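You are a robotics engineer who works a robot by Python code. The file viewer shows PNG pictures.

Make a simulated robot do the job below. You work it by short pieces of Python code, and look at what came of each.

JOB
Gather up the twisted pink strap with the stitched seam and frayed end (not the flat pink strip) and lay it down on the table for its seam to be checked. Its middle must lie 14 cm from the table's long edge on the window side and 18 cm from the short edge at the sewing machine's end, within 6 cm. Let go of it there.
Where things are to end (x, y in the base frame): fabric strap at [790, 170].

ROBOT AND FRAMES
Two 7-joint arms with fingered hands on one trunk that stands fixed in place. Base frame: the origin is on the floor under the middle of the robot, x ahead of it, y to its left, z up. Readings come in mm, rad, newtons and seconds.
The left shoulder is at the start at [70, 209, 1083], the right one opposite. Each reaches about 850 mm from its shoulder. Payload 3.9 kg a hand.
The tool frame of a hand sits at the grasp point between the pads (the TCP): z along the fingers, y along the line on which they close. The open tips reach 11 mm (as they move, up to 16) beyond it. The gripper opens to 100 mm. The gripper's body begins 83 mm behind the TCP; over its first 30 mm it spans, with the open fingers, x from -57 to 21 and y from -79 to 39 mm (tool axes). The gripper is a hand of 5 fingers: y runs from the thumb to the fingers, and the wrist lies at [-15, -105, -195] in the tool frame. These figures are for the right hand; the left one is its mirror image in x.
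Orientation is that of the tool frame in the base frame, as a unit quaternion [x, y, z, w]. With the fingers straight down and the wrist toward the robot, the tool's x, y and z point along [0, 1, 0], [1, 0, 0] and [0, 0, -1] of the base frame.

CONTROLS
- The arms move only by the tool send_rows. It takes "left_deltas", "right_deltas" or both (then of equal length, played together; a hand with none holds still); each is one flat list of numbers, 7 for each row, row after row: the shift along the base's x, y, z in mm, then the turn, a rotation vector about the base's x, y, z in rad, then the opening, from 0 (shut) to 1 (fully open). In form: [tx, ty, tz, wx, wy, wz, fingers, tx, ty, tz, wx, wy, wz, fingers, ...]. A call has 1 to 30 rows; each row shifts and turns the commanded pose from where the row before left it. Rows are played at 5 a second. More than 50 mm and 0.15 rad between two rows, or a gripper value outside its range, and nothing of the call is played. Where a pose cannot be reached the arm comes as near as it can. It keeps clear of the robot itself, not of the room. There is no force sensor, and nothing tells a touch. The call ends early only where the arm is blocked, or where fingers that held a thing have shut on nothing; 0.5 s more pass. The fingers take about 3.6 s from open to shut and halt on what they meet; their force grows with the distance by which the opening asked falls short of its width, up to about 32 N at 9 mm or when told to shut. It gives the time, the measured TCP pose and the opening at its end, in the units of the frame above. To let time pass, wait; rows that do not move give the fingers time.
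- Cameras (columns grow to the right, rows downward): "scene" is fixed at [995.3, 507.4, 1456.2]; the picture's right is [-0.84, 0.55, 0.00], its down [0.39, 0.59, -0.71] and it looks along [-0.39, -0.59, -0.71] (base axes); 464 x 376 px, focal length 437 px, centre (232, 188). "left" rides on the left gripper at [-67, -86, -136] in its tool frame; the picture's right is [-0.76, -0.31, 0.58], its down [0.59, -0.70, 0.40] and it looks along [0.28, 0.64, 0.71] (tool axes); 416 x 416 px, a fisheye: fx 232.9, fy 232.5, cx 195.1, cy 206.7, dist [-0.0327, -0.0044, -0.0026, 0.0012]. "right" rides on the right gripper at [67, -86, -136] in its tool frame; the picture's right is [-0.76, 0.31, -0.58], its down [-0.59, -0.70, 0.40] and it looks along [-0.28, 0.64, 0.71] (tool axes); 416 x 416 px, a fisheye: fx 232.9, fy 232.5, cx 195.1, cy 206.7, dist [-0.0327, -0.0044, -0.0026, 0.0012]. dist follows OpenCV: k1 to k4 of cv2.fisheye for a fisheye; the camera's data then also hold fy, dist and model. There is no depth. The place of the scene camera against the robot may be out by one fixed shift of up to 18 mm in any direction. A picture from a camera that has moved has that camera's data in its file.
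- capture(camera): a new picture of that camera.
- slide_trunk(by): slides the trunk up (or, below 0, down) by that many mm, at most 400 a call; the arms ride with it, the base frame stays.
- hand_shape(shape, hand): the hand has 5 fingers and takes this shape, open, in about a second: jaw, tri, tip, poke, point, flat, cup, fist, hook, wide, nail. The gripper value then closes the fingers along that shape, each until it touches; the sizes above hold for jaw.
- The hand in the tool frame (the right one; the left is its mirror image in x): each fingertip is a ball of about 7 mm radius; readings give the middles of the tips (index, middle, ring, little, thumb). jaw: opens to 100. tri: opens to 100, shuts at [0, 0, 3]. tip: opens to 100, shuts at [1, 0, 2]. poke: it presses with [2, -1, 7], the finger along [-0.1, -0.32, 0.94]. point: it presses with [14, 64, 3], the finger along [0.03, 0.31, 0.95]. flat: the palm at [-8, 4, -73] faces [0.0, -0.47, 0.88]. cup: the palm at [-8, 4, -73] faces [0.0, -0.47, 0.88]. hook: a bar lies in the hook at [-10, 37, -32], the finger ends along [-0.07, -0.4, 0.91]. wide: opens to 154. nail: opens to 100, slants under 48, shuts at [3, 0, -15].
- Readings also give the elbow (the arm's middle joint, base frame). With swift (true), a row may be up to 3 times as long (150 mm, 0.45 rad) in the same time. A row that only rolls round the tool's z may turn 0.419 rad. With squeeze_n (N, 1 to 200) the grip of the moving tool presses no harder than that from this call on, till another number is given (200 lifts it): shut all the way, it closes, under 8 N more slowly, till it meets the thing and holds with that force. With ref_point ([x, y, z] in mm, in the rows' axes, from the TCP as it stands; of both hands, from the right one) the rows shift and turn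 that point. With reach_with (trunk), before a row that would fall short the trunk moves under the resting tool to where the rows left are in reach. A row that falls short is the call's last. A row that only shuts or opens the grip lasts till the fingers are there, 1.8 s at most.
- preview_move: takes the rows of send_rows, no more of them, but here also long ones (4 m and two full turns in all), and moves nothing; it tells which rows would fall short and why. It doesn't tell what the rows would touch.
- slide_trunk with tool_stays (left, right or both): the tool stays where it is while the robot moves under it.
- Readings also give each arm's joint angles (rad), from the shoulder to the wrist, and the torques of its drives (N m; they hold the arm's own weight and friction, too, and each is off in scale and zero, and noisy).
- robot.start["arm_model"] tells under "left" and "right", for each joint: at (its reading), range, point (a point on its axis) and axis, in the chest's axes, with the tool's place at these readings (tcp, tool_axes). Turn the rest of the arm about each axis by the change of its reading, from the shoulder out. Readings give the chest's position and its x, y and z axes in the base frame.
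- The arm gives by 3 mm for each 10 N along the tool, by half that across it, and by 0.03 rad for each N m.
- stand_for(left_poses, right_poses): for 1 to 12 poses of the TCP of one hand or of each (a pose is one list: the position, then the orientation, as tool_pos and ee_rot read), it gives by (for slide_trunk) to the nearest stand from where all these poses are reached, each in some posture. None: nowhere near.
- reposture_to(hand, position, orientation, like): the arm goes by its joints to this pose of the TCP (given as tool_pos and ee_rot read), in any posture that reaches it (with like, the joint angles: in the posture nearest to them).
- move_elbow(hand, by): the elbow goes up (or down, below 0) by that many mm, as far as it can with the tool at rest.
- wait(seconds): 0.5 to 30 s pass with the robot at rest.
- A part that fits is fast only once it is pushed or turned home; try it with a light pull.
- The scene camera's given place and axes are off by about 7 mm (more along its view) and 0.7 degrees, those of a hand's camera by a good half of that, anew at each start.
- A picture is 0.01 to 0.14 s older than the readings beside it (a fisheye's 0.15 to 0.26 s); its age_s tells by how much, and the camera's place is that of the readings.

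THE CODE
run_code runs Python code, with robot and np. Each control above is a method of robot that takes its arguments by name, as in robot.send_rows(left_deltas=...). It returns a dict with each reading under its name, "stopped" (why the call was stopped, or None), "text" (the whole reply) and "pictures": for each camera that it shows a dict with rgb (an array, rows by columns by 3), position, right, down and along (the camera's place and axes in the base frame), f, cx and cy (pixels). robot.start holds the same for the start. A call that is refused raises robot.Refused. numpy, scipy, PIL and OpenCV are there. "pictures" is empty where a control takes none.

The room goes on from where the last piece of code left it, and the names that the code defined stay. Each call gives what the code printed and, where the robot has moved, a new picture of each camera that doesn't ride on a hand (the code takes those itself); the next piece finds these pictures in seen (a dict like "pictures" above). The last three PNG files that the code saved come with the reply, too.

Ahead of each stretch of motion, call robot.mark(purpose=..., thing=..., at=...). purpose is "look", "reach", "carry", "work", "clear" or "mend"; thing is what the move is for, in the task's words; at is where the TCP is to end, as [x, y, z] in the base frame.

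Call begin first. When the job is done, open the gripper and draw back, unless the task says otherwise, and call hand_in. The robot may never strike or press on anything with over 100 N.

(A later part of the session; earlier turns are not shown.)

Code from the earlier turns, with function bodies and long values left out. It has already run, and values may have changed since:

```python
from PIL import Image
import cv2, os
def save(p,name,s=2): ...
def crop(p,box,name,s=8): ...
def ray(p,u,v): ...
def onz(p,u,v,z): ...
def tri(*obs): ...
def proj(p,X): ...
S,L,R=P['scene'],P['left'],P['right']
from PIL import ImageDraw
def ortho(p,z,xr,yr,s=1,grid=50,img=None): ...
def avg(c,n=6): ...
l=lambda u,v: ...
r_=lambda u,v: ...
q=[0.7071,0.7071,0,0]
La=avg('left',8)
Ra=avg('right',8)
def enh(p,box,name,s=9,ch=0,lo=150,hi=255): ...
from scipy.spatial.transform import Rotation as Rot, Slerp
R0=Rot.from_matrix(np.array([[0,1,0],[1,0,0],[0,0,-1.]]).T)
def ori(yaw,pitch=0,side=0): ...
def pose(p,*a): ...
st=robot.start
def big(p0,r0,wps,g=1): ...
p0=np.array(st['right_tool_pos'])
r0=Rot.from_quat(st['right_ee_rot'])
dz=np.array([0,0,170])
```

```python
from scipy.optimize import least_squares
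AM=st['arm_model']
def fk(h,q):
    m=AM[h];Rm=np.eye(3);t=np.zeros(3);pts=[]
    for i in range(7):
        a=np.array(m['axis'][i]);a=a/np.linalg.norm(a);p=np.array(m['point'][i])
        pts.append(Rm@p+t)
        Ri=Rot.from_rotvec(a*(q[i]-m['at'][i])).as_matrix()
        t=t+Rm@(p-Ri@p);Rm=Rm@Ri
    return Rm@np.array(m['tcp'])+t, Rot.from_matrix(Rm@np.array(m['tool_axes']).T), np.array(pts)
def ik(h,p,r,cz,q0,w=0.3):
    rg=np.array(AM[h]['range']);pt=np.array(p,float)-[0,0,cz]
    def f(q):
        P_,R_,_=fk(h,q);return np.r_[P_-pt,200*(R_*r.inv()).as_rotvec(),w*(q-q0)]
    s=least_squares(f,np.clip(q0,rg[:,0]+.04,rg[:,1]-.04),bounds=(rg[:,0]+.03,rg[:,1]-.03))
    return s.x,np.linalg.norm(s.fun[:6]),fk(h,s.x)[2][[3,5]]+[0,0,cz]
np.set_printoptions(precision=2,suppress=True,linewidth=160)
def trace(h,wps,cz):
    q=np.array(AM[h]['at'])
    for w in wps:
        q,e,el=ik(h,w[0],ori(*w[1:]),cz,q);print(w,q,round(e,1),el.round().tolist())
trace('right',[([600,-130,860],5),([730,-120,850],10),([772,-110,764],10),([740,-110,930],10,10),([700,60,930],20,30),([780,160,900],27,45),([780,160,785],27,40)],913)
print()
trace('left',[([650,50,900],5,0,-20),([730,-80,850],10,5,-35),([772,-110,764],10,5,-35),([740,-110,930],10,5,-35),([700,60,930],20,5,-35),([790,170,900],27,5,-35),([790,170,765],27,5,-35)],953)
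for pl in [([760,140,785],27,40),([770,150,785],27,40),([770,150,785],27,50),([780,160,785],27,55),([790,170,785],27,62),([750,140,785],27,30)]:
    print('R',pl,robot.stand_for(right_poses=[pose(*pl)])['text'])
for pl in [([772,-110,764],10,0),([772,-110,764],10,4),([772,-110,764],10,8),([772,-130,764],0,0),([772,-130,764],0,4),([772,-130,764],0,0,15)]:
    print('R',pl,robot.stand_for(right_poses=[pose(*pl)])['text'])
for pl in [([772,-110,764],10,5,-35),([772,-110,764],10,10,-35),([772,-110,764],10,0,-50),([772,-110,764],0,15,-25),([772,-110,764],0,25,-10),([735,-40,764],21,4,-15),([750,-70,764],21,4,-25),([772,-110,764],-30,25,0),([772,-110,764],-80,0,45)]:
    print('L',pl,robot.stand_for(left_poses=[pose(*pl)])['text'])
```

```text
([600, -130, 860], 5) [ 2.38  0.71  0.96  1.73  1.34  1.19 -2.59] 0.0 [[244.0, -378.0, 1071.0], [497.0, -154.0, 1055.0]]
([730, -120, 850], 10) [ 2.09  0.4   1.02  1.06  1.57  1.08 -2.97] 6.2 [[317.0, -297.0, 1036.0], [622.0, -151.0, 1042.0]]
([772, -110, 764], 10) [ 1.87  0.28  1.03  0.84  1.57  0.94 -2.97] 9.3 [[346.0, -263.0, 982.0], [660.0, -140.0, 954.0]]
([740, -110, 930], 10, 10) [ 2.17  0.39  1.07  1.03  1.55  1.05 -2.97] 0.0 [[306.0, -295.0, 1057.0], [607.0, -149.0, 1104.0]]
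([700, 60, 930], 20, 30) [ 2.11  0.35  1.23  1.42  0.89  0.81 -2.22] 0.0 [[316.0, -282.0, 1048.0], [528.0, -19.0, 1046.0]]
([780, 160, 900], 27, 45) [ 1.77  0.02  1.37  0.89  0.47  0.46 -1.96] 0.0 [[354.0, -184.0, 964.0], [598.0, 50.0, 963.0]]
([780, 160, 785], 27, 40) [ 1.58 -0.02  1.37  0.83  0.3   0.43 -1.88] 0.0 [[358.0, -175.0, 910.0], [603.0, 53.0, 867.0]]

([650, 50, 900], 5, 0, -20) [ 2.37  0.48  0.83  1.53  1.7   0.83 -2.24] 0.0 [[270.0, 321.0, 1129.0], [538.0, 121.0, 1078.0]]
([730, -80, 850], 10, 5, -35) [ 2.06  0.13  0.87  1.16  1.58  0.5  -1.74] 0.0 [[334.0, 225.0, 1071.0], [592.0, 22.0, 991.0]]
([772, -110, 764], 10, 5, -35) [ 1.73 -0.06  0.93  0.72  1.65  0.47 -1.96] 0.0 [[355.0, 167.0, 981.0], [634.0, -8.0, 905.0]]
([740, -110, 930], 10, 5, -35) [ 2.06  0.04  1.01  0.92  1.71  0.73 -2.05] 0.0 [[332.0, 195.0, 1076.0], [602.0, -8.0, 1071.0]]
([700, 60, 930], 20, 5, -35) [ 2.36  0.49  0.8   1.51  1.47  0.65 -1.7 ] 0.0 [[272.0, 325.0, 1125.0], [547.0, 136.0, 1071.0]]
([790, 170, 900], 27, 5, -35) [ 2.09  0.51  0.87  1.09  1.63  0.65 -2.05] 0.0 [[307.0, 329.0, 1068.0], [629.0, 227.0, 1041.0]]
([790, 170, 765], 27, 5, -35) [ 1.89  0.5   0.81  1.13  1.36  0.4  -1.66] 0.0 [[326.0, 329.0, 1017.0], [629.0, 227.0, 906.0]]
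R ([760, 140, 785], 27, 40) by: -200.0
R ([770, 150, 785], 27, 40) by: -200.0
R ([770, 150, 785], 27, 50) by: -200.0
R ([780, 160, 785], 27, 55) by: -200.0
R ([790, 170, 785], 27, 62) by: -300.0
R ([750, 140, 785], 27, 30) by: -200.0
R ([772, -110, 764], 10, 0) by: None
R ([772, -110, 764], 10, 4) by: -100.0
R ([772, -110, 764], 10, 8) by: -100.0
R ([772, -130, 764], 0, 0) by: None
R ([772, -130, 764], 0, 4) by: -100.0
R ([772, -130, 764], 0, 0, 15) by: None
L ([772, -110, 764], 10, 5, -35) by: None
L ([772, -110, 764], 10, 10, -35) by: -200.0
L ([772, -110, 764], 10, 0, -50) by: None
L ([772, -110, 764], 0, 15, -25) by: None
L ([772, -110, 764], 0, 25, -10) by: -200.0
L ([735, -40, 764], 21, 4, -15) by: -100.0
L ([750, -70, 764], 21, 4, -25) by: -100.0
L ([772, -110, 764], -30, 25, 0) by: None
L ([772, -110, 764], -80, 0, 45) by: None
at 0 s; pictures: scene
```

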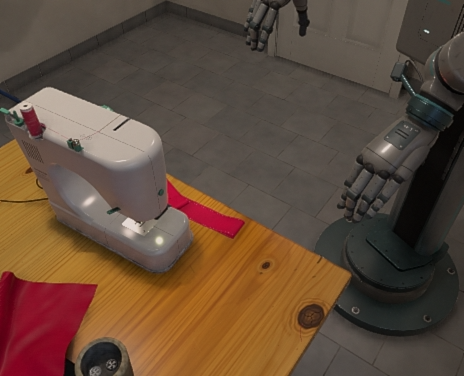

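```python
robot.mark(purpose="reach",thing="twisted pink strap",at=[772,-115,766])
r=robot.slide_trunk(by=-170,tool_stays='left');print(r['text']);cur=r
R1=avg('right',6);save(R1,'a.png',2)
crop(R1,(60,80,230,180),'b.png',7)
```

```text
t: 3.2
left_tool_pos: [560.5, 211.8, 953.1]
left_ee_rot: [0.694, 0.72, 0.0, 0.0]
left_opening: 99.7
left_shape: jaw
left_fingertips: [[-6.1, 54.8, -0.3], [11.4, 57.3, 3.9], [27.4, 57.8, 0.8], [42.6, 53.6, -20.9], [0.6, -58.3, 3.3]]
left_joint angles: [2.868, 0.7, 0.579, 1.74, 1.681, 1.213, -2.78]
left_joint torques: [11.61, -3.03, 4.65, -7.33, -0.42, -0.64, 0.12]
left_elbow: [158.3, 383.3, 1130.4]
right_tool_pos: [480.1, -138.5, 874.6]
right_ee_rot: [0.695, 0.719, 0.0, 0.001]
right_opening: 99.9
right_shape: jaw
right_fingertips: [[6.4, 55.4, 0.2], [-10.7, 56.8, 4.6], [-27.6, 57.1, -0.2], [-43.4, 53.3, -21.1], [-0.2, -58.4, 3.1]]
right_joint angles: [2.67, 0.937, 0.902, 2.171, 1.251, 1.377, -2.431]
right_joint torques: [6.6, -5.01, 6.77, -4.14, -0.44, -0.39, 0.01]
right_elbow: [170.9, -427.8, 1072.4]
trunk travel left (down, up): [-555.0, 285.0]
chest position: [-0.4, 0.9, 914.4]
chest axes: [[1.0, 0.0, -0.0001], [0.0, 1.0, 0.0], [0.0001, 0.0, 1.0]]
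at 3 s; pictures: scene, a.png, b.png
```

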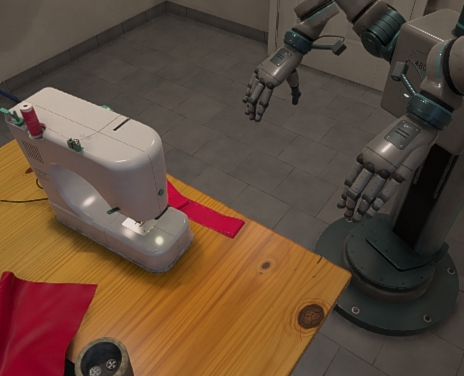

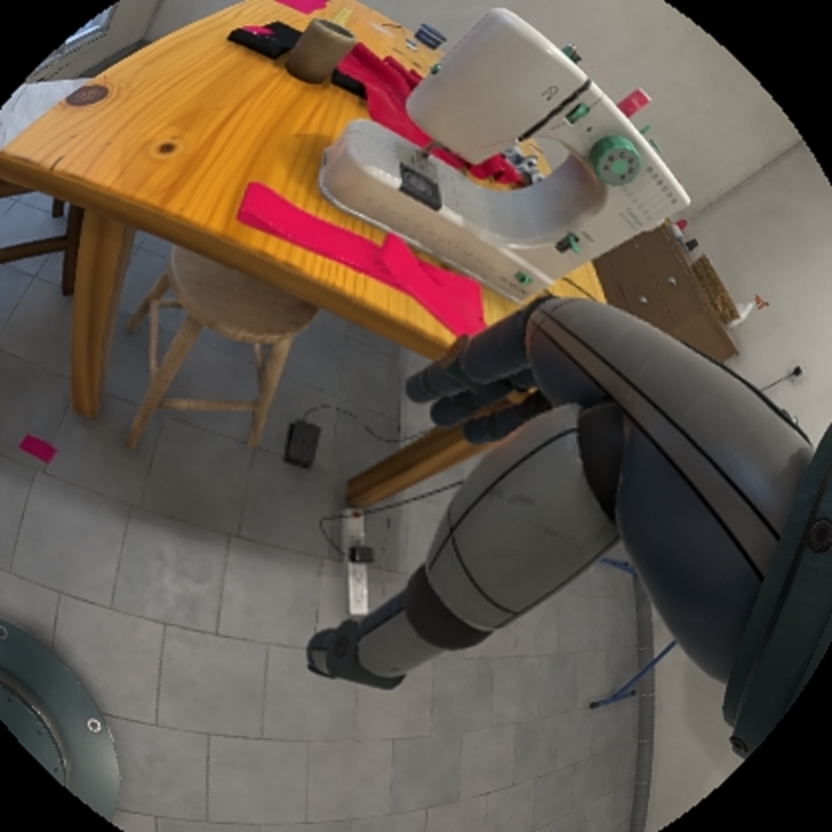

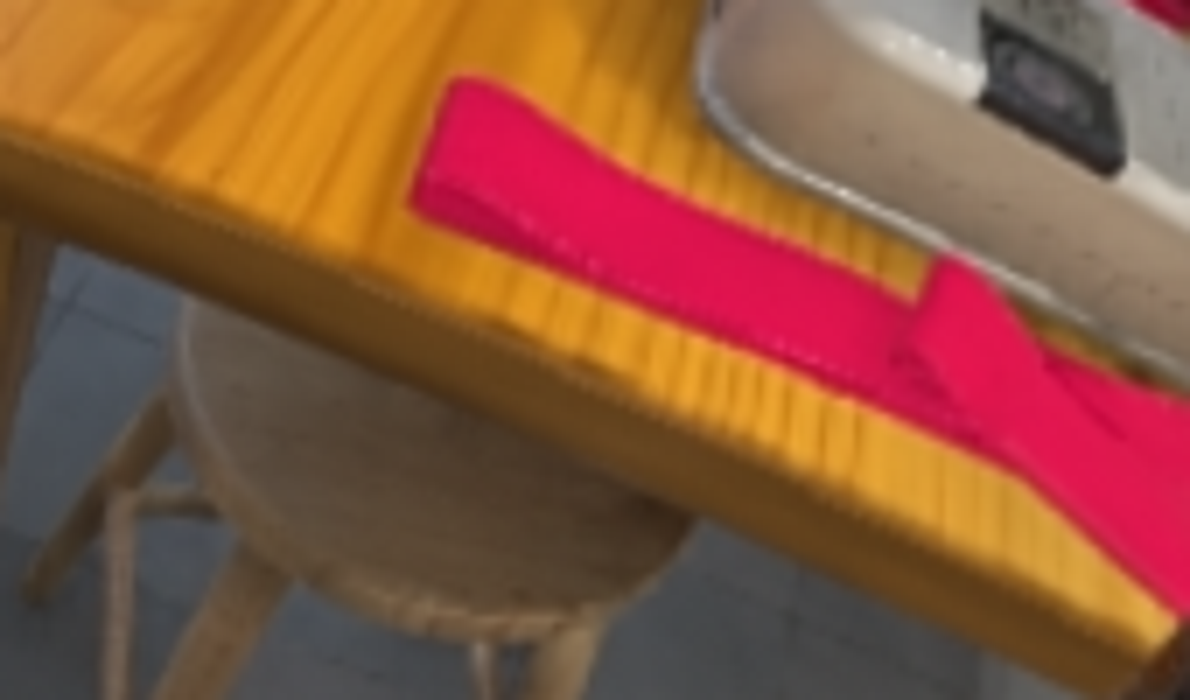

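```python
def rows(p0,r0,g0,wps,step=35,astep=0.10,ease=True):
    # wps: (pos,rot,grip); smooth spline through them
    from scipy.interpolate import PchipInterpolator
    ps=np.array([p0]+[w[0] for w in wps],float);rs=Rot.concatenate([r0]+[w[1] for w in wps]);gs=[g0]+[w[2] for w in wps]
    seg=[max(np.linalg.norm(ps[i+1]-ps[i])/step,(rs[i+1]*rs[i].inv()).magnitude()/astep,1e-3) for i in range(len(wps))]
    T=np.r_[0,np.cumsum(seg)];n=max(1,int(np.ceil(T[-1]+(1.4 if ease else 0))))
    w=np.ones(n)
    if ease and n>=3: w[0]=.5;w[-1]=.35;w[-2]=.75
    ts=np.clip(np.r_[0,np.cumsum(w)]/w.sum()*T[-1],0,T[-1])
    Pp=PchipInterpolator(T,ps)(ts);Rr=Slerp(T,rs)(ts);G=np.interp(ts,T,gs);out=[]
    for i in range(n): out+=list(Pp[i+1]-Pp[i])+list((Rr[i+1]*Rr[i].inv()).as_rotvec())+[G[i+1]]
    return [float(x) for x in out]
def now(h='right'): return np.array(cur[h+'_tool_pos']),Rot.from_quat(cur[h+'_ee_rot'])
def show(r,h='right'):
    print('t',r['t'],'stopped',r['stopped'])
    for k in ['tool_pos','ee_rot','opening','fingertips','joint angles','joint torques','elbow']: print(k,np.array(r[h+'_'+k]).tolist())
    print('chest',r['chest position'])
    print('tips',(Rot.from_quat(r[h+'_ee_rot']).apply(r[h+'_fingertips'])+r[h+'_tool_pos']).round(1).tolist())
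p0,r0=now()
d=rows(p0,r0,1,[([715,-135,835],ori(6,6,5),0.8)])
pv=robot.preview_move(right_deltas=d)['text'];print(pv)
if 'every row is in reach' in pv:
    cur=robot.send_rows(right_deltas=d);show(cur)
    R2=avg('right',8);save(R2,'a.png',2)
    crop(R2,(20,100,260,300),'b.png',5)
    enh(R2,(20,100,260,300),'c.png',5,3,60,120)
```

```text
every row is in reach
right fingertips at the last pose, as now bent (base frame): [[768.0, -123.0, 841.0], [773.0, -139.0, 836.0], [774.0, -156.0, 839.0], [770.0, -173.0, 858.0], [657.0, -140.0, 826.0]]
t 5.5 stopped None
tool_pos [714.5, -135.3, 834.7]
ee_rot [0.666, 0.743, 0.069, 0.0]
opening 80.5
fingertips [[6.1, 46.7, 2.9], [-10.4, 46.8, 3.5], [-27.3, 47.0, 1.2], [-42.6, 46.4, -17.1], [0.0, -46.4, 4.0]]
joint angles [2.103, 0.574, 1.03, 1.3, 1.454, 0.932, -2.723]
joint torques [13.16, -1.42, 7.61, -3.72, -0.25, -0.59, 0.0]
elbow [296.3, -342.6, 1028.7]
chest [-0.4, 0.8, 914.4]
tips [[760.3, -124.1, 837.2], [762.3, -140.4, 835.1], [764.2, -157.3, 835.8], [763.7, -174.4, 852.5], [669.0, -139.7, 826.0]]
at 5 s; pictures: scene, a.png, b.png, c.png
```

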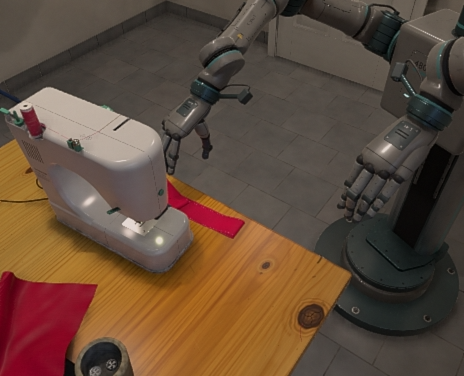

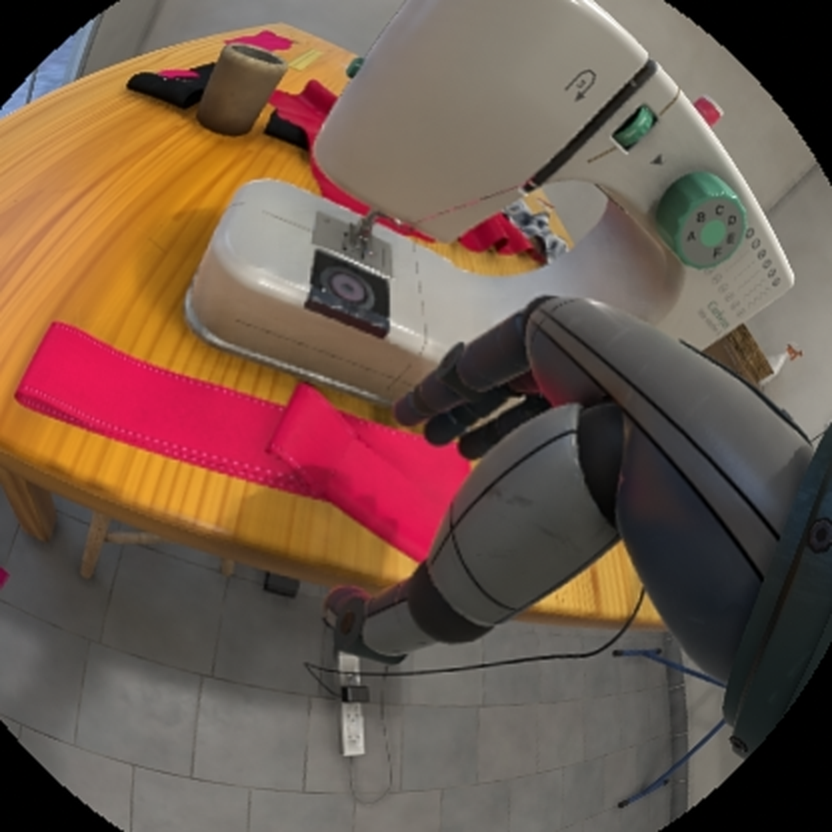

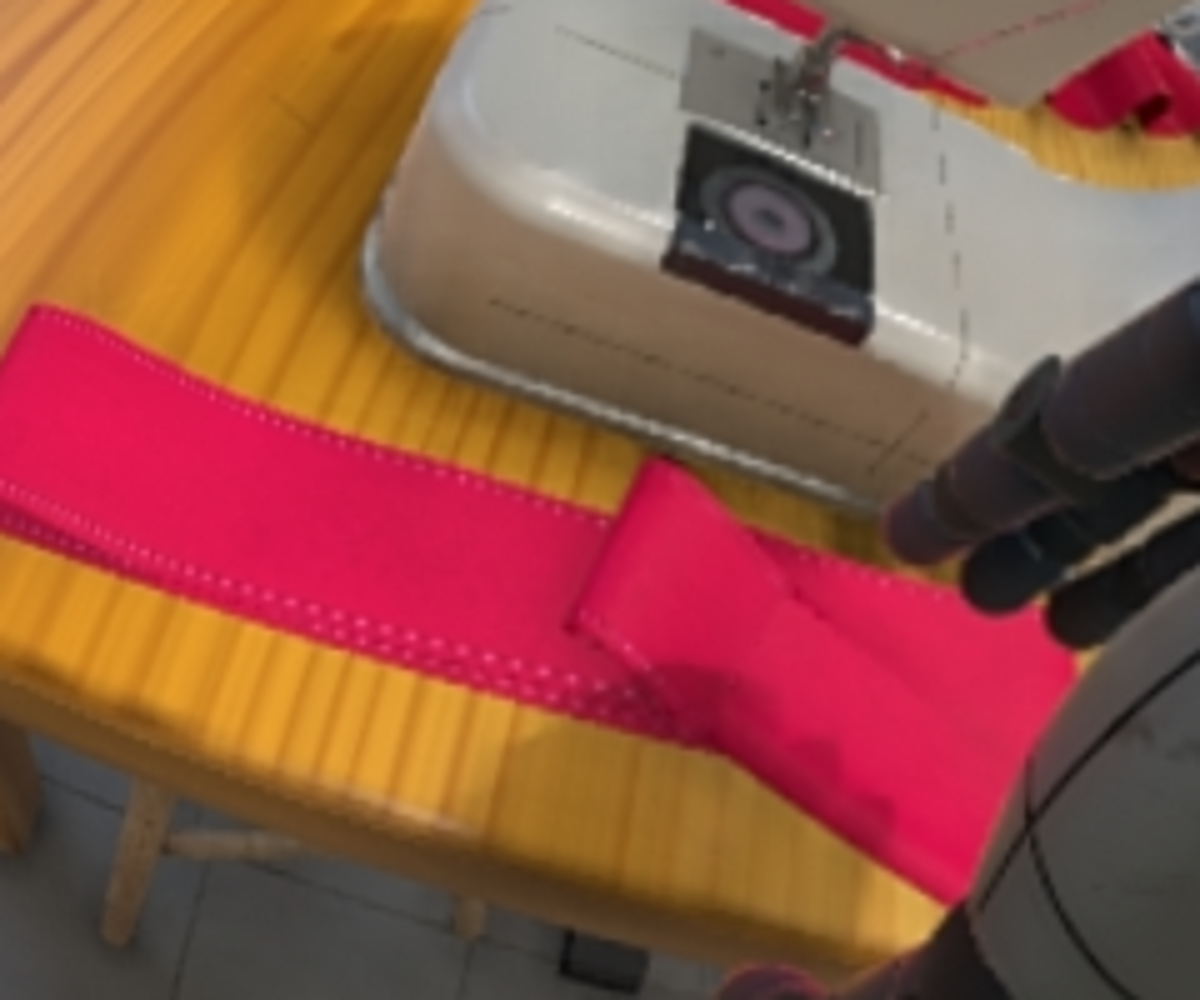

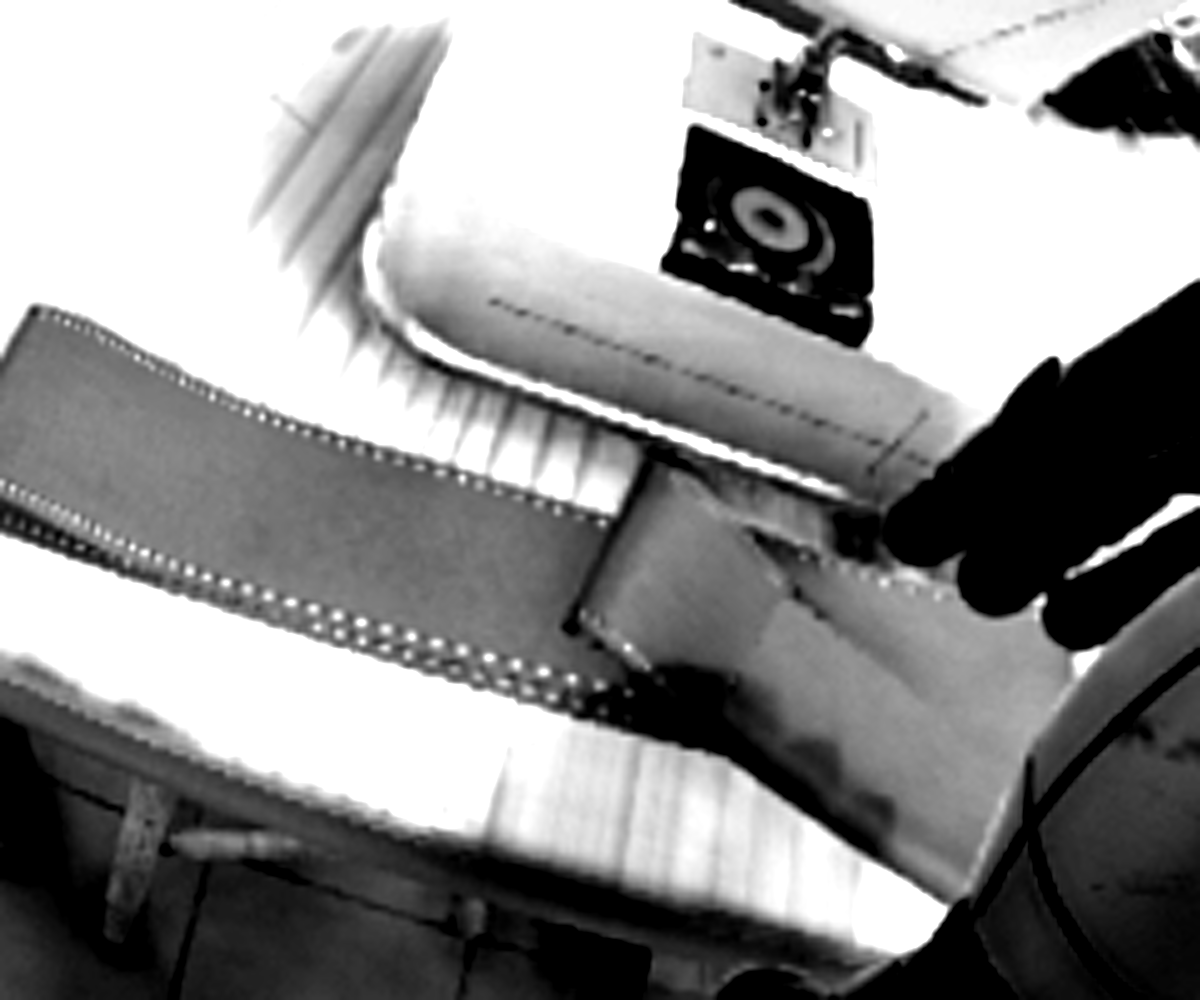

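```python
S2=avg('scene',8);L2=avg('left',8)
views={'S':S2,'L':La,'R':Ra,'R1':R1,'R2':R2,'L2':L2}
feats={'ks':[699.5,134.5,757],'kb':[696,265,755],'bob':[835.4,-65.3,813.3],'lf':[718.9,46.2,767],'mf':[795,-83,772],'mn':[747,-89,772],'idx':[760.3,-124.1,837.2],'th':[669,-139.7,826]}
W=12;s=8
sheet=Image.new('RGB',(len(feats)*2*W*s,len(views)*2*W*s));org={}
for i,(vn,p) in enumerate(views.items()):
    for j,(fn,X) in enumerate(feats.items()):
        X=np.array(X,float)+([-8,14,18] if vn=='S' else 0)
        u,v=np.round(proj(p,X)).astype(int);org[i,j]=(u-W,v-W)
        im=Image.fromarray(p['rgb']).crop((u-W,v-W,u+W,v+W)).resize((2*W*s,2*W*s),Image.BICUBIC)
        ImageDraw.Draw(im).text((2,2),vn+' '+fn,fill='white');sheet.paste(im,(j*2*W*s,i*2*W*s))
sheet.save('a.png');save(L2,'b.png',2)
```

```text
at 5 s; pictures: a.png, b.png
```

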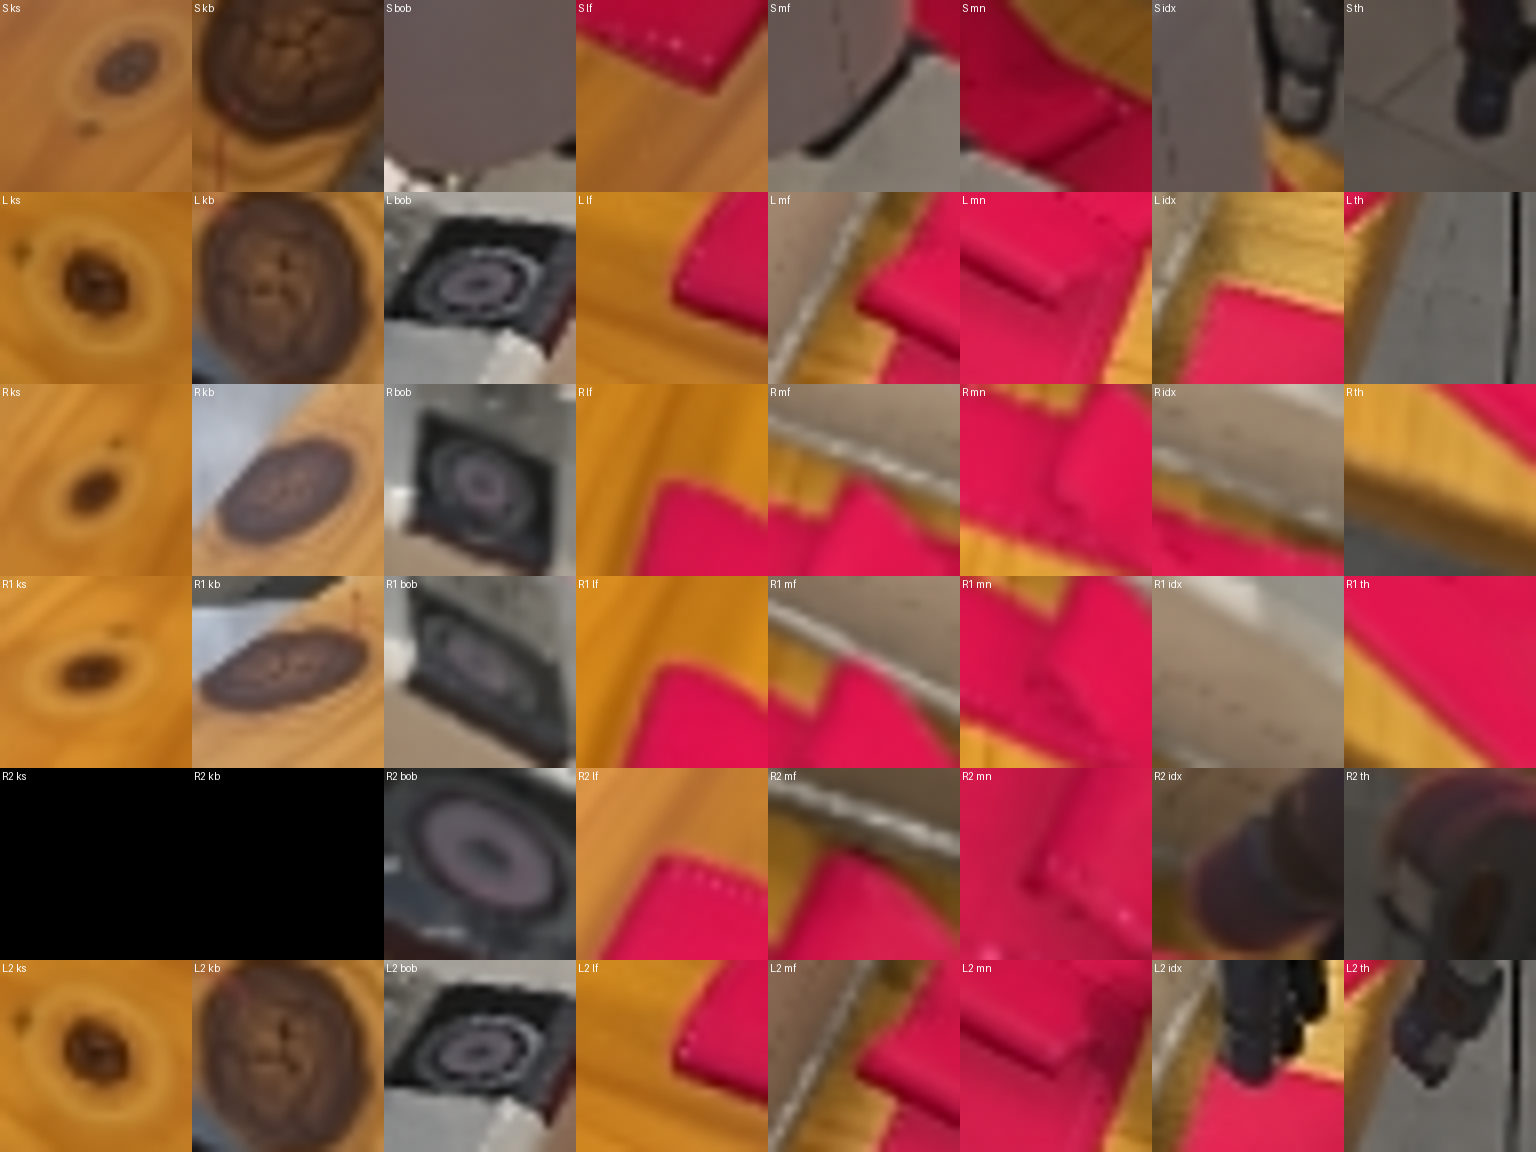

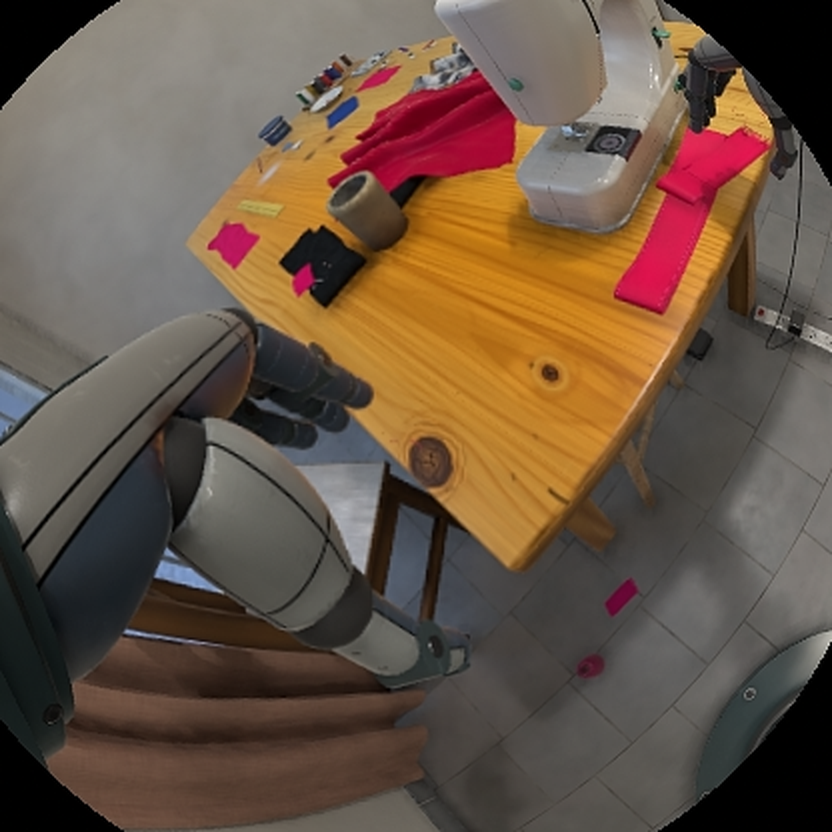

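```python
vn=list(views);fn=list(feats)
def sh(x,y):
    j=int(x//192);i=int(y//192);o=org[i,j];return (vn[i],fn[j],o[0]+(x-j*192)/8,o[1]+(y-i*192)/8)
obs=[sh(*a) for a in [(128,69),(96,286),(95,491),(91,673),(96,1054),(283,291),(286,491),(284,671),(284,1059),(480,284),(480,484),(482,663),(487,853),(480,1052),
 (710,84),(677,288),(668,483),(668,667),(664,857),(678,1057),(864,294),(856,480),(851,662),(840,853),(1066,292),(1047,866),(1115,106),
 (1302,108),(1252,893),(1252,1060),(1483,110),(1423,1053)]]
obs.append(('S','kb',932/3,948/3))
for a in [(88,130),(20,251),(116,443),(121,630)]:
    o=sh(*a);obs.append((o[0],'sp',o[2],o[3]))
obs+=[('S','knob',482/3,577/3),('L','knob',516/2,85/2),('R1','knob',435/2,69/2),('R2','knob',357/2,68/2),
 ('R','dial',497/2,262/2),('R1','dial',621/2,166/2),('R2','dial',713/2,234/2),('S','slot',389/3,357/3),('R2','slot',654/2,62/2),('R1','slot',588/2,80/2)]
obs=[o for o in obs if o[1]!='slot']
F0=dict(feats);F0.update(sp=[718,142,757],knob=[835,0,921],dial=[870,-190,950])
free=[k for k in F0 if k not in('idx','th')]
def fix(p,e):
    B=np.array([p['right'],p['down'],p['along']]).T;B2=B@Rot.from_rotvec(e[3:]).as_matrix();q=dict(p)
    q['position']=p['position']+B@e[:3];q['right'],q['down'],q['along']=B2.T;return q
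ci={'S':0,'L':1,'R':2}
def res(x):
    E=x[:18].reshape(3,6);X=dict(F0);X.update({k:x[18+3*i:21+3*i] for i,k in enumerate(free)});o=[]
    V={k:fix(p,E[ci[k[0]]]) for k,p in views.items()}
    for v,f,u,w in obs: o+=list((proj(V[v],X[f])-[u,w])/(0.4 if f in('ks','kb','bob','sp','dial') else 0.9))
    o+=list(E[0,:3]/12)+list(E[0,3:]/.01)+list(E[1:,:3].ravel()/3)+list(E[1:,3:].ravel()/.006)
    o+=[(X['ks'][2]-X['kb'][2])/.3,(X['ks'][2]-X['sp'][2])/.3];return np.array(o)
sol=least_squares(res,np.r_[np.zeros(18),np.ravel([F0[k] for k in free])]);E=sol.x[:18].reshape(3,6)
sd=np.sqrt(np.diag(np.linalg.inv(sol.jac.T@sol.jac)))
print(E[:,:3],np.degrees(E[:,3:]),np.sqrt(np.mean(sol.fun**2)))
for i,k in enumerate(free): print(k,sol.x[18+3*i:21+3*i],sd[18+3*i:21+3*i])
ZT=sol.x[20]
ortho(fix(R2,E[2]),ZT+2,(660,900),(-270,70),3.5,20).save('a.png');ortho(fix(La,E[1]),ZT+2,(660,900),(-270,70),3.5,20).save('b.png');ortho(fix(Ra,E[2]),ZT+2,(660,900),(-270,70),3.5,20).save('c.png')
```

```text
[[-13.45  -1.07  -9.64]
 [  0.08   0.48   1.33]
 [ -1.11  -2.83   0.36]] [[-0.34 -0.62 -0.25]
 [ 0.4  -0.04  0.07]
 [-0.1  -0.08  0.54]] 0.6427152773340824
ks [697.69 134.05 763.09] [1.5  1.16 1.63]
kb [693.43 261.89 763.01] [1.82 1.62 1.68]
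bob [832.11 -63.87 818.87] [1.77 0.86 1.45]
lf [717.2   47.17 772.88] [1.46 1.16 1.66]
mf [789.7  -77.83 777.64] [3.11 1.1  2.99]
mn [745.03 -86.12 775.01] [1.58 1.1  2.01]
sp [716.03 142.96 763.17] [1.57 1.2  1.62]
knob [833.38  -0.13 926.26] [1.84 1.23 1.31]
dial [ 833.57 -181.12  981.13] [2.35 1.23 1.31]
at 5 s; pictures: a.png, b.png, c.png
```

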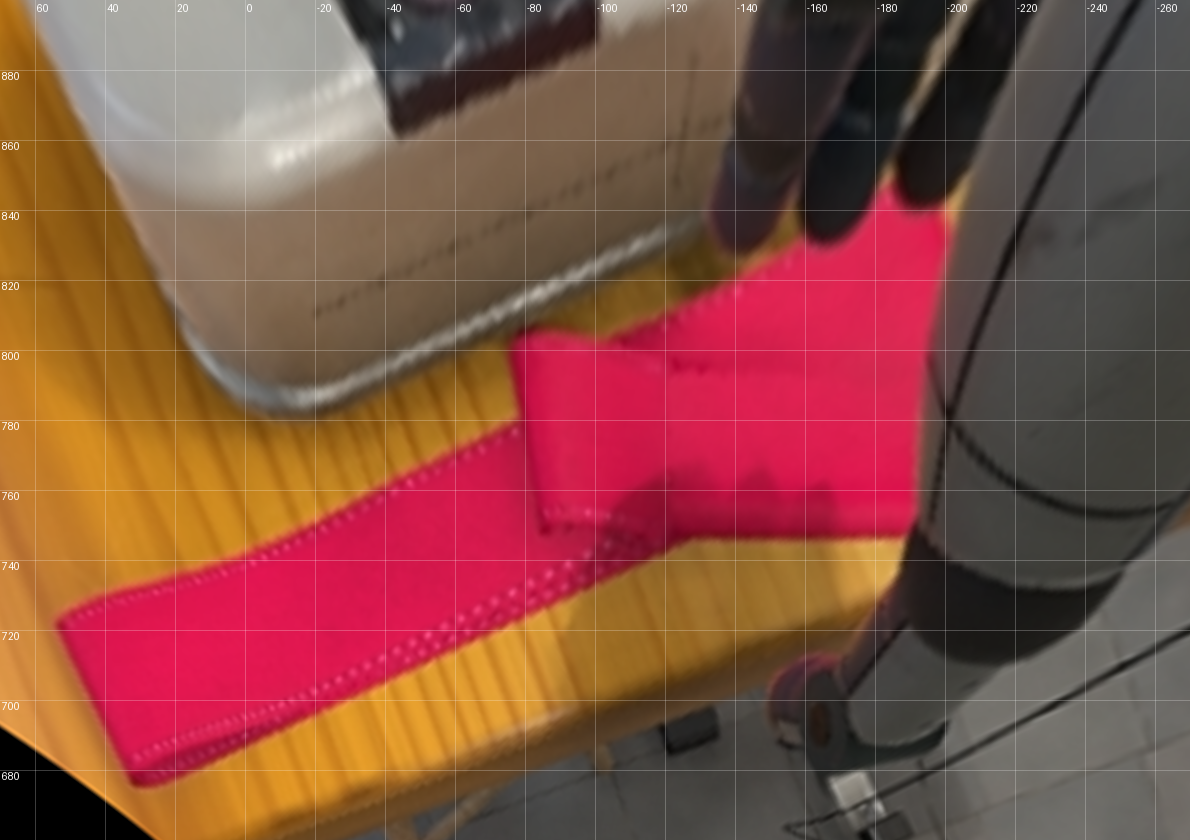

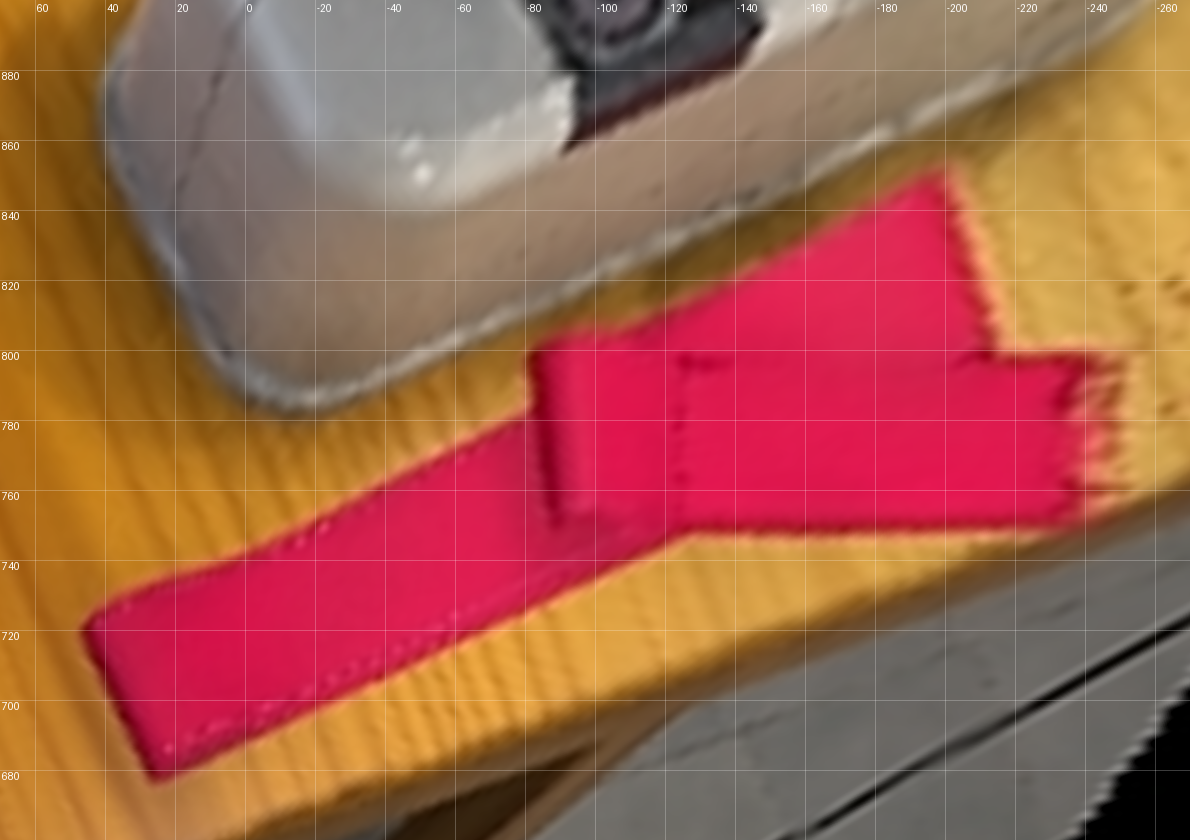

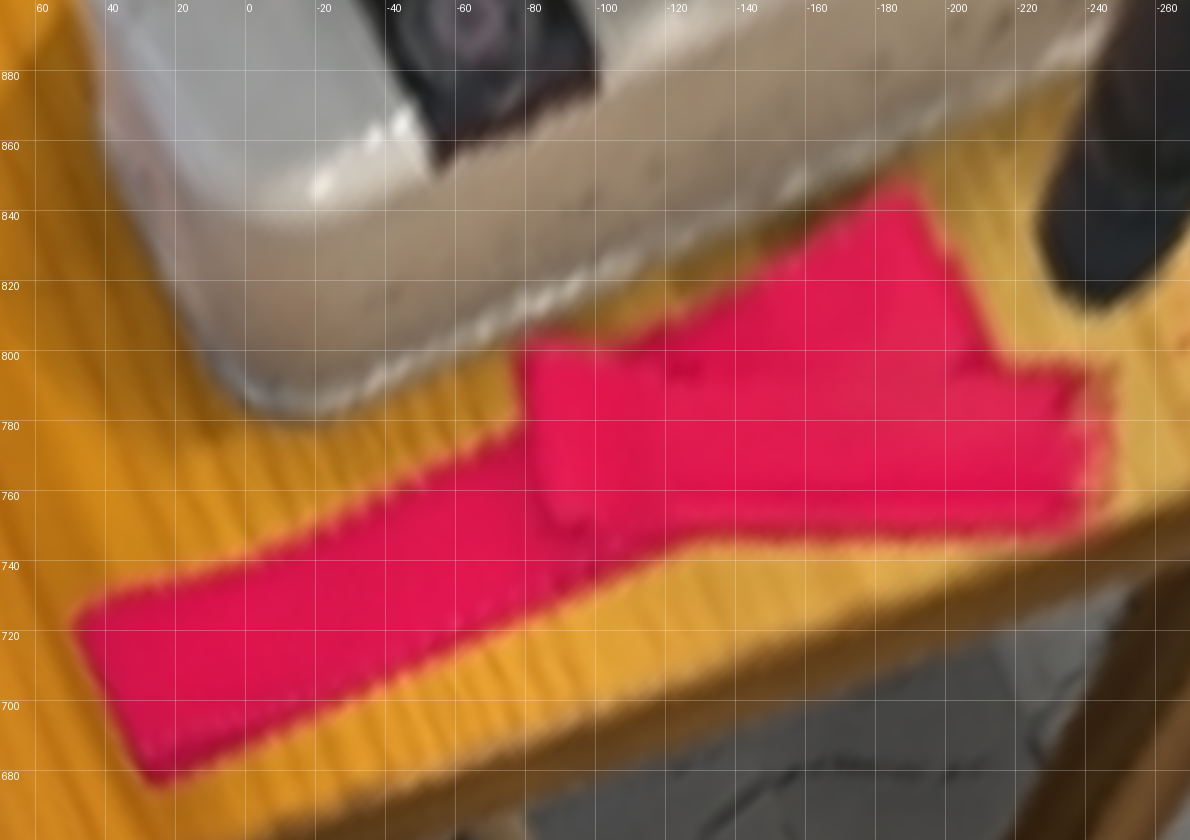

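```python
p0,r0=now();q0=np.array(cur['right_joint angles'])
for o in [(10,0,5),(15,0,5),(20,0,5),(15,0,8),(20,0,10),(15,-2,8),(10,-2,5),(15,2,5),(15,0,12)]:
    d=rows(p0,r0,.8,[([765,-105,797],ori(*o),.68),([765,-105,772],ori(*o),.68)],step=20)
    q,e,el=ik('right',[765,-105,772],ori(*o),914,q0)
    print(o,q,round(e,1),robot.preview_move(right_deltas=d)['text'].split('\n')[0])
crop(S2,(140,70,260,190),'a.png',8)
```

```text
(10, 0, 5) [ 1.85  0.33  1.12  0.88  1.57  0.95 -2.97] 8.8 right hand would fall short: row 4, 5 (row 4: joint 7 at its end (1 is at the shoulder); short by 12.0 mm and 0.035 rad; another posture of the arm reaches the last pose; with reach_with the robot looks for a place from which the rows are in reach)
(15, 0, 5) [ 1.87  0.37  1.11  0.96  1.57  0.89 -2.97] 19.6 right hand would fall short: row 3, 4, 5 (row 3: joint 7 at its end (1 is at the shoulder); short by 9.0 mm and 0.035 rad; another posture of the arm reaches the last pose; with reach_with the robot looks for a place from which the rows are in reach)
(20, 0, 5) [ 1.88  0.41  1.09  1.02  1.57  0.84 -2.97] 30.7 right hand would fall short: row 3, 4, 5 (row 3: joint 7 at its end (1 is at the shoulder); short by 17.0 mm and 0.07 rad; another posture of the arm reaches the last pose; with reach_with the robot looks for a place from which the rows are in reach)
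(15, 0, 8) [ 1.84  0.4   1.16  0.96  1.57  0.89 -2.97] 21.6 right hand would fall short: row 3, 4, 5 (row 3: joint 7 at its end (1 is at the shoulder); short by 11.0 mm and 0.035 rad; another posture of the arm reaches the last pose; with reach_with the robot looks for a place from which the rows are in reach)
(20, 0, 10) [ 1.84  0.45  1.18  1.03  1.57  0.84 -2.97] 35.1 right hand would fall short: row 3, 4, 5 (row 3: joint 7 at its end (1 is at the shoulder); short by 19.0 mm and 0.07 rad; another posture of the arm reaches the last pose; with reach_with the robot looks for a place from which the rows are in reach)
(15, -2, 8) [ 1.85  0.39  1.15  0.95  1.57  0.92 -2.97] 25.7 right hand would fall short: row 3, 4, 5 (row 3: joint 7 at its end (1 is at the shoulder); short by 14.0 mm and 0.035 rad; another posture of the arm reaches the last pose; with reach_with the robot looks for a place from which the rows are in reach)
(10, -2, 5) [ 1.86  0.32  1.11  0.87  1.57  0.98 -2.97] 13.4 right hand would fall short: row 3, 4, 5 (row 3: joint 7 at its end (1 is at the shoulder); short by 4.0 mm and 0.0 rad; another posture of the arm reaches the last pose; with reach_with the robot looks for a place from which the rows are in reach)
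(15, 2, 5) [ 1.86  0.39  1.11  0.97  1.57  0.87 -2.97] 15.3 right hand would fall short: row 4, 5 (row 4: joint 7 at its end (1 is at the shoulder); short by 16.0 mm and 0.052 rad; another posture of the arm reaches the last pose; with reach_with the robot looks for a place from which the rows are in reach)
(15, 0, 12) [ 1.81  0.43  1.22  0.97  1.57  0.89 -2.97] 24.5 right hand would fall short: row 3, 4, 5 (row 3: joint 7 at its end (1 is at the shoulder); short by 13.0 mm and 0.035 rad; another posture of the arm reaches the last pose; with reach_with the robot looks for a place from which the rows are in reach)
at 5 s; pictures: scene, a.png
```

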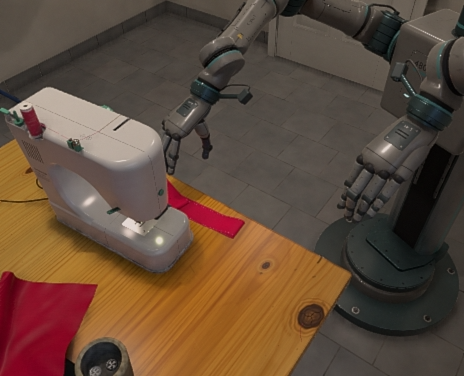

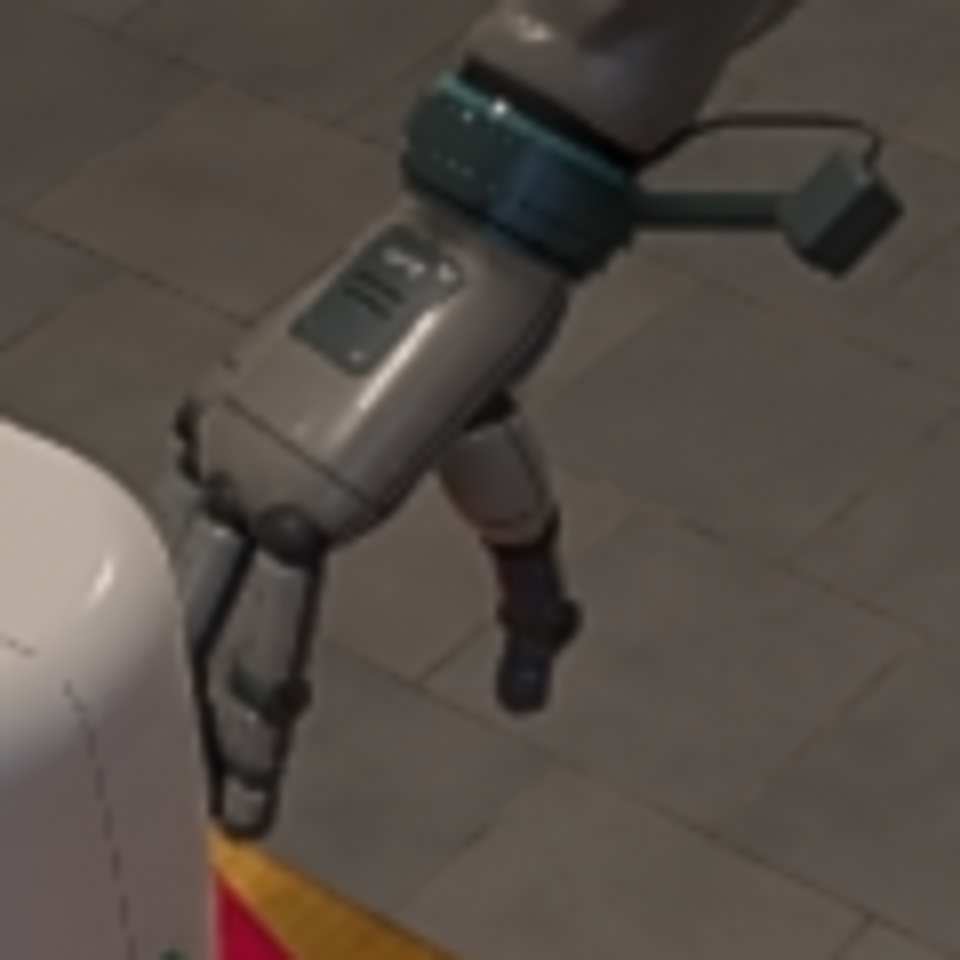

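```python
for pos in ([765,-105,772],[756,-85,772],[748,-65,772],[772,-120,772]):
    for yaw in (0,5,10,15,20):
        row=[]
        for side in (0,-8,-15,-25):
            q,e,el=ik('right',pos,ori(yaw,0,side),914,q0);row.append((side,round(float(e),1),round(float(q[6]),2),round(float(q[3]),2)))
        print(pos,yaw,row)
for cz in (850,914,960,1000,1050):
    q,e,el=ik('right',[765,-105,772],ori(12,0,0),cz,q0);print(cz,q,e)
```

```text
[765, -105, 772] 0 [(0, 0.0, -2.82, 0.8), (-8, 0.0, -2.84, 0.75), (-15, 0.0, -2.87, 0.69), (-25, 0.0, -2.94, 0.58)]
[765, -105, 772] 5 [(0, 0.0, -2.94, 0.8), (-8, 0.0, -2.93, 0.78), (-15, 0.0, -2.93, 0.75), (-25, 0.0, -2.94, 0.7)]
[765, -105, 772] 10 [(0, 6.5, -2.97, 0.86), (-8, 3.3, -2.97, 0.84), (-15, 1.1, -2.97, 0.81), (-25, 0.0, -2.97, 0.78)]
[765, -105, 772] 15 [(0, 16.1, -2.97, 0.95), (-8, 11.0, -2.97, 0.92), (-15, 6.8, -2.97, 0.9), (-25, 1.5, -2.97, 0.86)]
[765, -105, 772] 20 [(0, 26.3, -2.97, 1.02), (-8, 19.3, -2.97, 1.0), (-15, 13.4, -2.97, 0.98), (-25, 5.3, -2.97, 0.95)]
[756, -85, 772] 0 [(0, 0.0, -2.75, 0.86), (-8, 0.0, -2.78, 0.8), (-15, 0.0, -2.82, 0.74), (-25, 0.0, -2.9, 0.62)]
[756, -85, 772] 5 [(0, 0.0, -2.86, 0.86), (-8, 0.0, -2.86, 0.83), (-15, 0.0, -2.87, 0.8), (-25, 0.0, -2.9, 0.73)]
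[756, -85, 772] 10 [(0, 1.0, -2.97, 0.86), (-8, 0.0, -2.95, 0.85), (-15, 0.0, -2.93, 0.84), (-25, 0.0, -2.92, 0.82)]
[756, -85, 772] 15 [(0, 10.5, -2.97, 0.94), (-8, 5.9, -2.97, 0.92), (-15, 2.3, -2.97, 0.9), (-25, 0.0, -2.96, 0.88)]
[756, -85, 772] 20 [(0, 20.7, -2.97, 1.02), (-8, 14.2, -2.97, 1.0), (-15, 8.8, -2.97, 0.98), (-25, 1.6, -2.97, 0.95)]
[748, -65, 772] 0 [(0, 0.0, -2.69, 0.9), (-8, 0.0, -2.73, 0.83), (-15, 0.0, -2.78, 0.76), (-25, 0.0, -2.87, 0.64)]
[748, -65, 772] 5 [(0, 0.0, -2.8, 0.9), (-8, 0.0, -2.81, 0.86), (-15, 0.0, -2.83, 0.82), (-25, 0.0, -2.87, 0.75)]
[748, -65, 772] 10 [(0, 0.0, -2.92, 0.89), (-8, 0.0, -2.9, 0.88), (-15, 0.0, -2.89, 0.87), (-25, 0.0, -2.89, 0.83)]
[748, -65, 772] 15 [(0, 5.6, -2.97, 0.94), (-8, 1.6, -2.97, 0.91), (-15, 0.0, -2.96, 0.9), (-25, 0.0, -2.92, 0.9)]
[748, -65, 772] 20 [(0, 15.6, -2.97, 1.01), (-8, 9.7, -2.97, 0.99), (-15, 4.9, -2.97, 0.97), (-25, 0.0, -2.97, 0.95)]
[772, -120, 772] 0 [(0, 0.0, -2.88, 0.75), (-8, 0.0, -2.9, 0.7), (-15, 0.0, -2.92, 0.64), (-25, 0.3, -2.97, 0.54)]
[772, -120, 772] 5 [(0, 2.1, -2.97, 0.77), (-8, 0.6, -2.97, 0.74), (-15, 0.0, -2.97, 0.71), (-25, 0.2, -2.97, 0.66)]
[772, -120, 772] 10 [(0, 11.0, -2.97, 0.86), (-8, 7.3, -2.97, 0.84), (-15, 4.6, -2.97, 0.81), (-25, 1.6, -2.97, 0.77)]
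[772, -120, 772] 15 [(0, 20.6, -2.97, 0.94), (-8, 15.0, -2.97, 0.92), (-15, 10.4, -2.97, 0.9), (-25, 4.4, -2.97, 0.86)]
[772, -120, 772] 20 [(0, 30.8, -2.97, 1.01), (-8, 23.4, -2.97, 1.0), (-15, 17.0, -2.97, 0.98), (-25, 8.3, -2.97, 0.95)]
850 [ 2.    0.31  1.04  0.92  1.57  1.01 -2.97] 19.191867211565192
914 [ 1.9   0.3   1.03  0.9   1.57  0.94 -2.97] 10.30599536877188
960 [ 1.81  0.29  1.04  0.87  1.57  0.88 -2.97] 5.675429051779945
1000 [ 1.74  0.27  1.04  0.83  1.57  0.83 -2.97] 2.970089394187651
1050 [ 1.63  0.24  1.05  0.76  1.57  0.76 -2.97] 1.5417899821899512
at 5 s; pictures: none, as the robot has not moved
```

```python
Sf,Lf,Rf,R1f,R2f=fix(S2,E[0]),fix(La,E[1]),fix(Ra,E[2]),fix(R1,E[2]),fix(R2,E[2])
def front(X): return round(float((X[0]-817)*np.cos(np.radians(24))+(X[1]+100)*np.sin(np.radians(24))),1)
for n,o in {'cover front L':[(R2f,20+662/5,100+268/5),(Lf,295+168/9,50+272/9),(R1f,60+980/7,80+108/7)],
 'cover front R':[(R2f,20+862/5,100+345/5),(Lf,295+232/9,50+160/9),(R1f,60+1118/7,80+177/7)],
 'slot bottom':[(R2f,530/2,186/2),(R1f,522/2,137/2),(Rf,412/2,243/2)],
 'U':[(R2f,582/2,84/2),(R1f,550/2,93/2),(Rf,430/2,207/2)]}.items():
    X,e=tri(*o);print(n,X,e,front(X))
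p0,r0=now()
for n,o in {'pip':[(R2f,452/2,372/2),(Sf,140+270/8,70+688/8)],'mcp':[(R2f,555/2,325/2),(Sf,140+285/8,70+535/8)]}.items():
    X,e=tri(*o);print(n,r0.inv().apply(X-p0),e)
for o in [(7,0,-2),(8,0,-3),(9,0,-3),(8,-1,-3)]:
    d=rows(p0,r0,.8,[([757,-98,797],ori(*o),.64),([761,-97,772],ori(*o),.64)],step=20)
    print(o,robot.preview_move(right_deltas=d)['text'].split('\n')[0],ik('right',[761,-97,772],ori(*o),914,q0)[0])
```

```text
cover front L [798.  -55.7 815.9] [np.float64(0.6), np.float64(0.3), np.float64(0.6)] 0.7
cover front R [819.4 -97.8 816.1] [np.float64(0.6), np.float64(1.3), np.float64(1.1)] 3.1
slot bottom [ 833.2 -102.5  929.2] [np.float64(0.7), np.float64(1.1), np.float64(0.4)] 13.8
U [816.5 -88.5 983.7] [np.float64(1.0), np.float64(1.6), np.float64(0.7)] 4.2
pip [ 11.91  39.24 -35.62] [np.float64(1.8), np.float64(1.8)]
mcp [  9.97  31.89 -79.67] [np.float64(0.7), np.float64(0.7)]
(7, 0, -2) every row is in reach [ 1.88  0.23  1.04  0.82  1.52  1.03 -2.95]
(8, 0, -3) every row is in reach [ 1.88  0.23  1.04  0.82  1.51  1.03 -2.97]
(9, 0, -3) every row is in reach [ 1.9   0.23  0.99  0.84  1.57  1.   -2.97]
(8, -1, -3) every row is in reach [ 1.9   0.21  0.99  0.81  1.57  1.03 -2.97]
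at 5 s; pictures: scene
```

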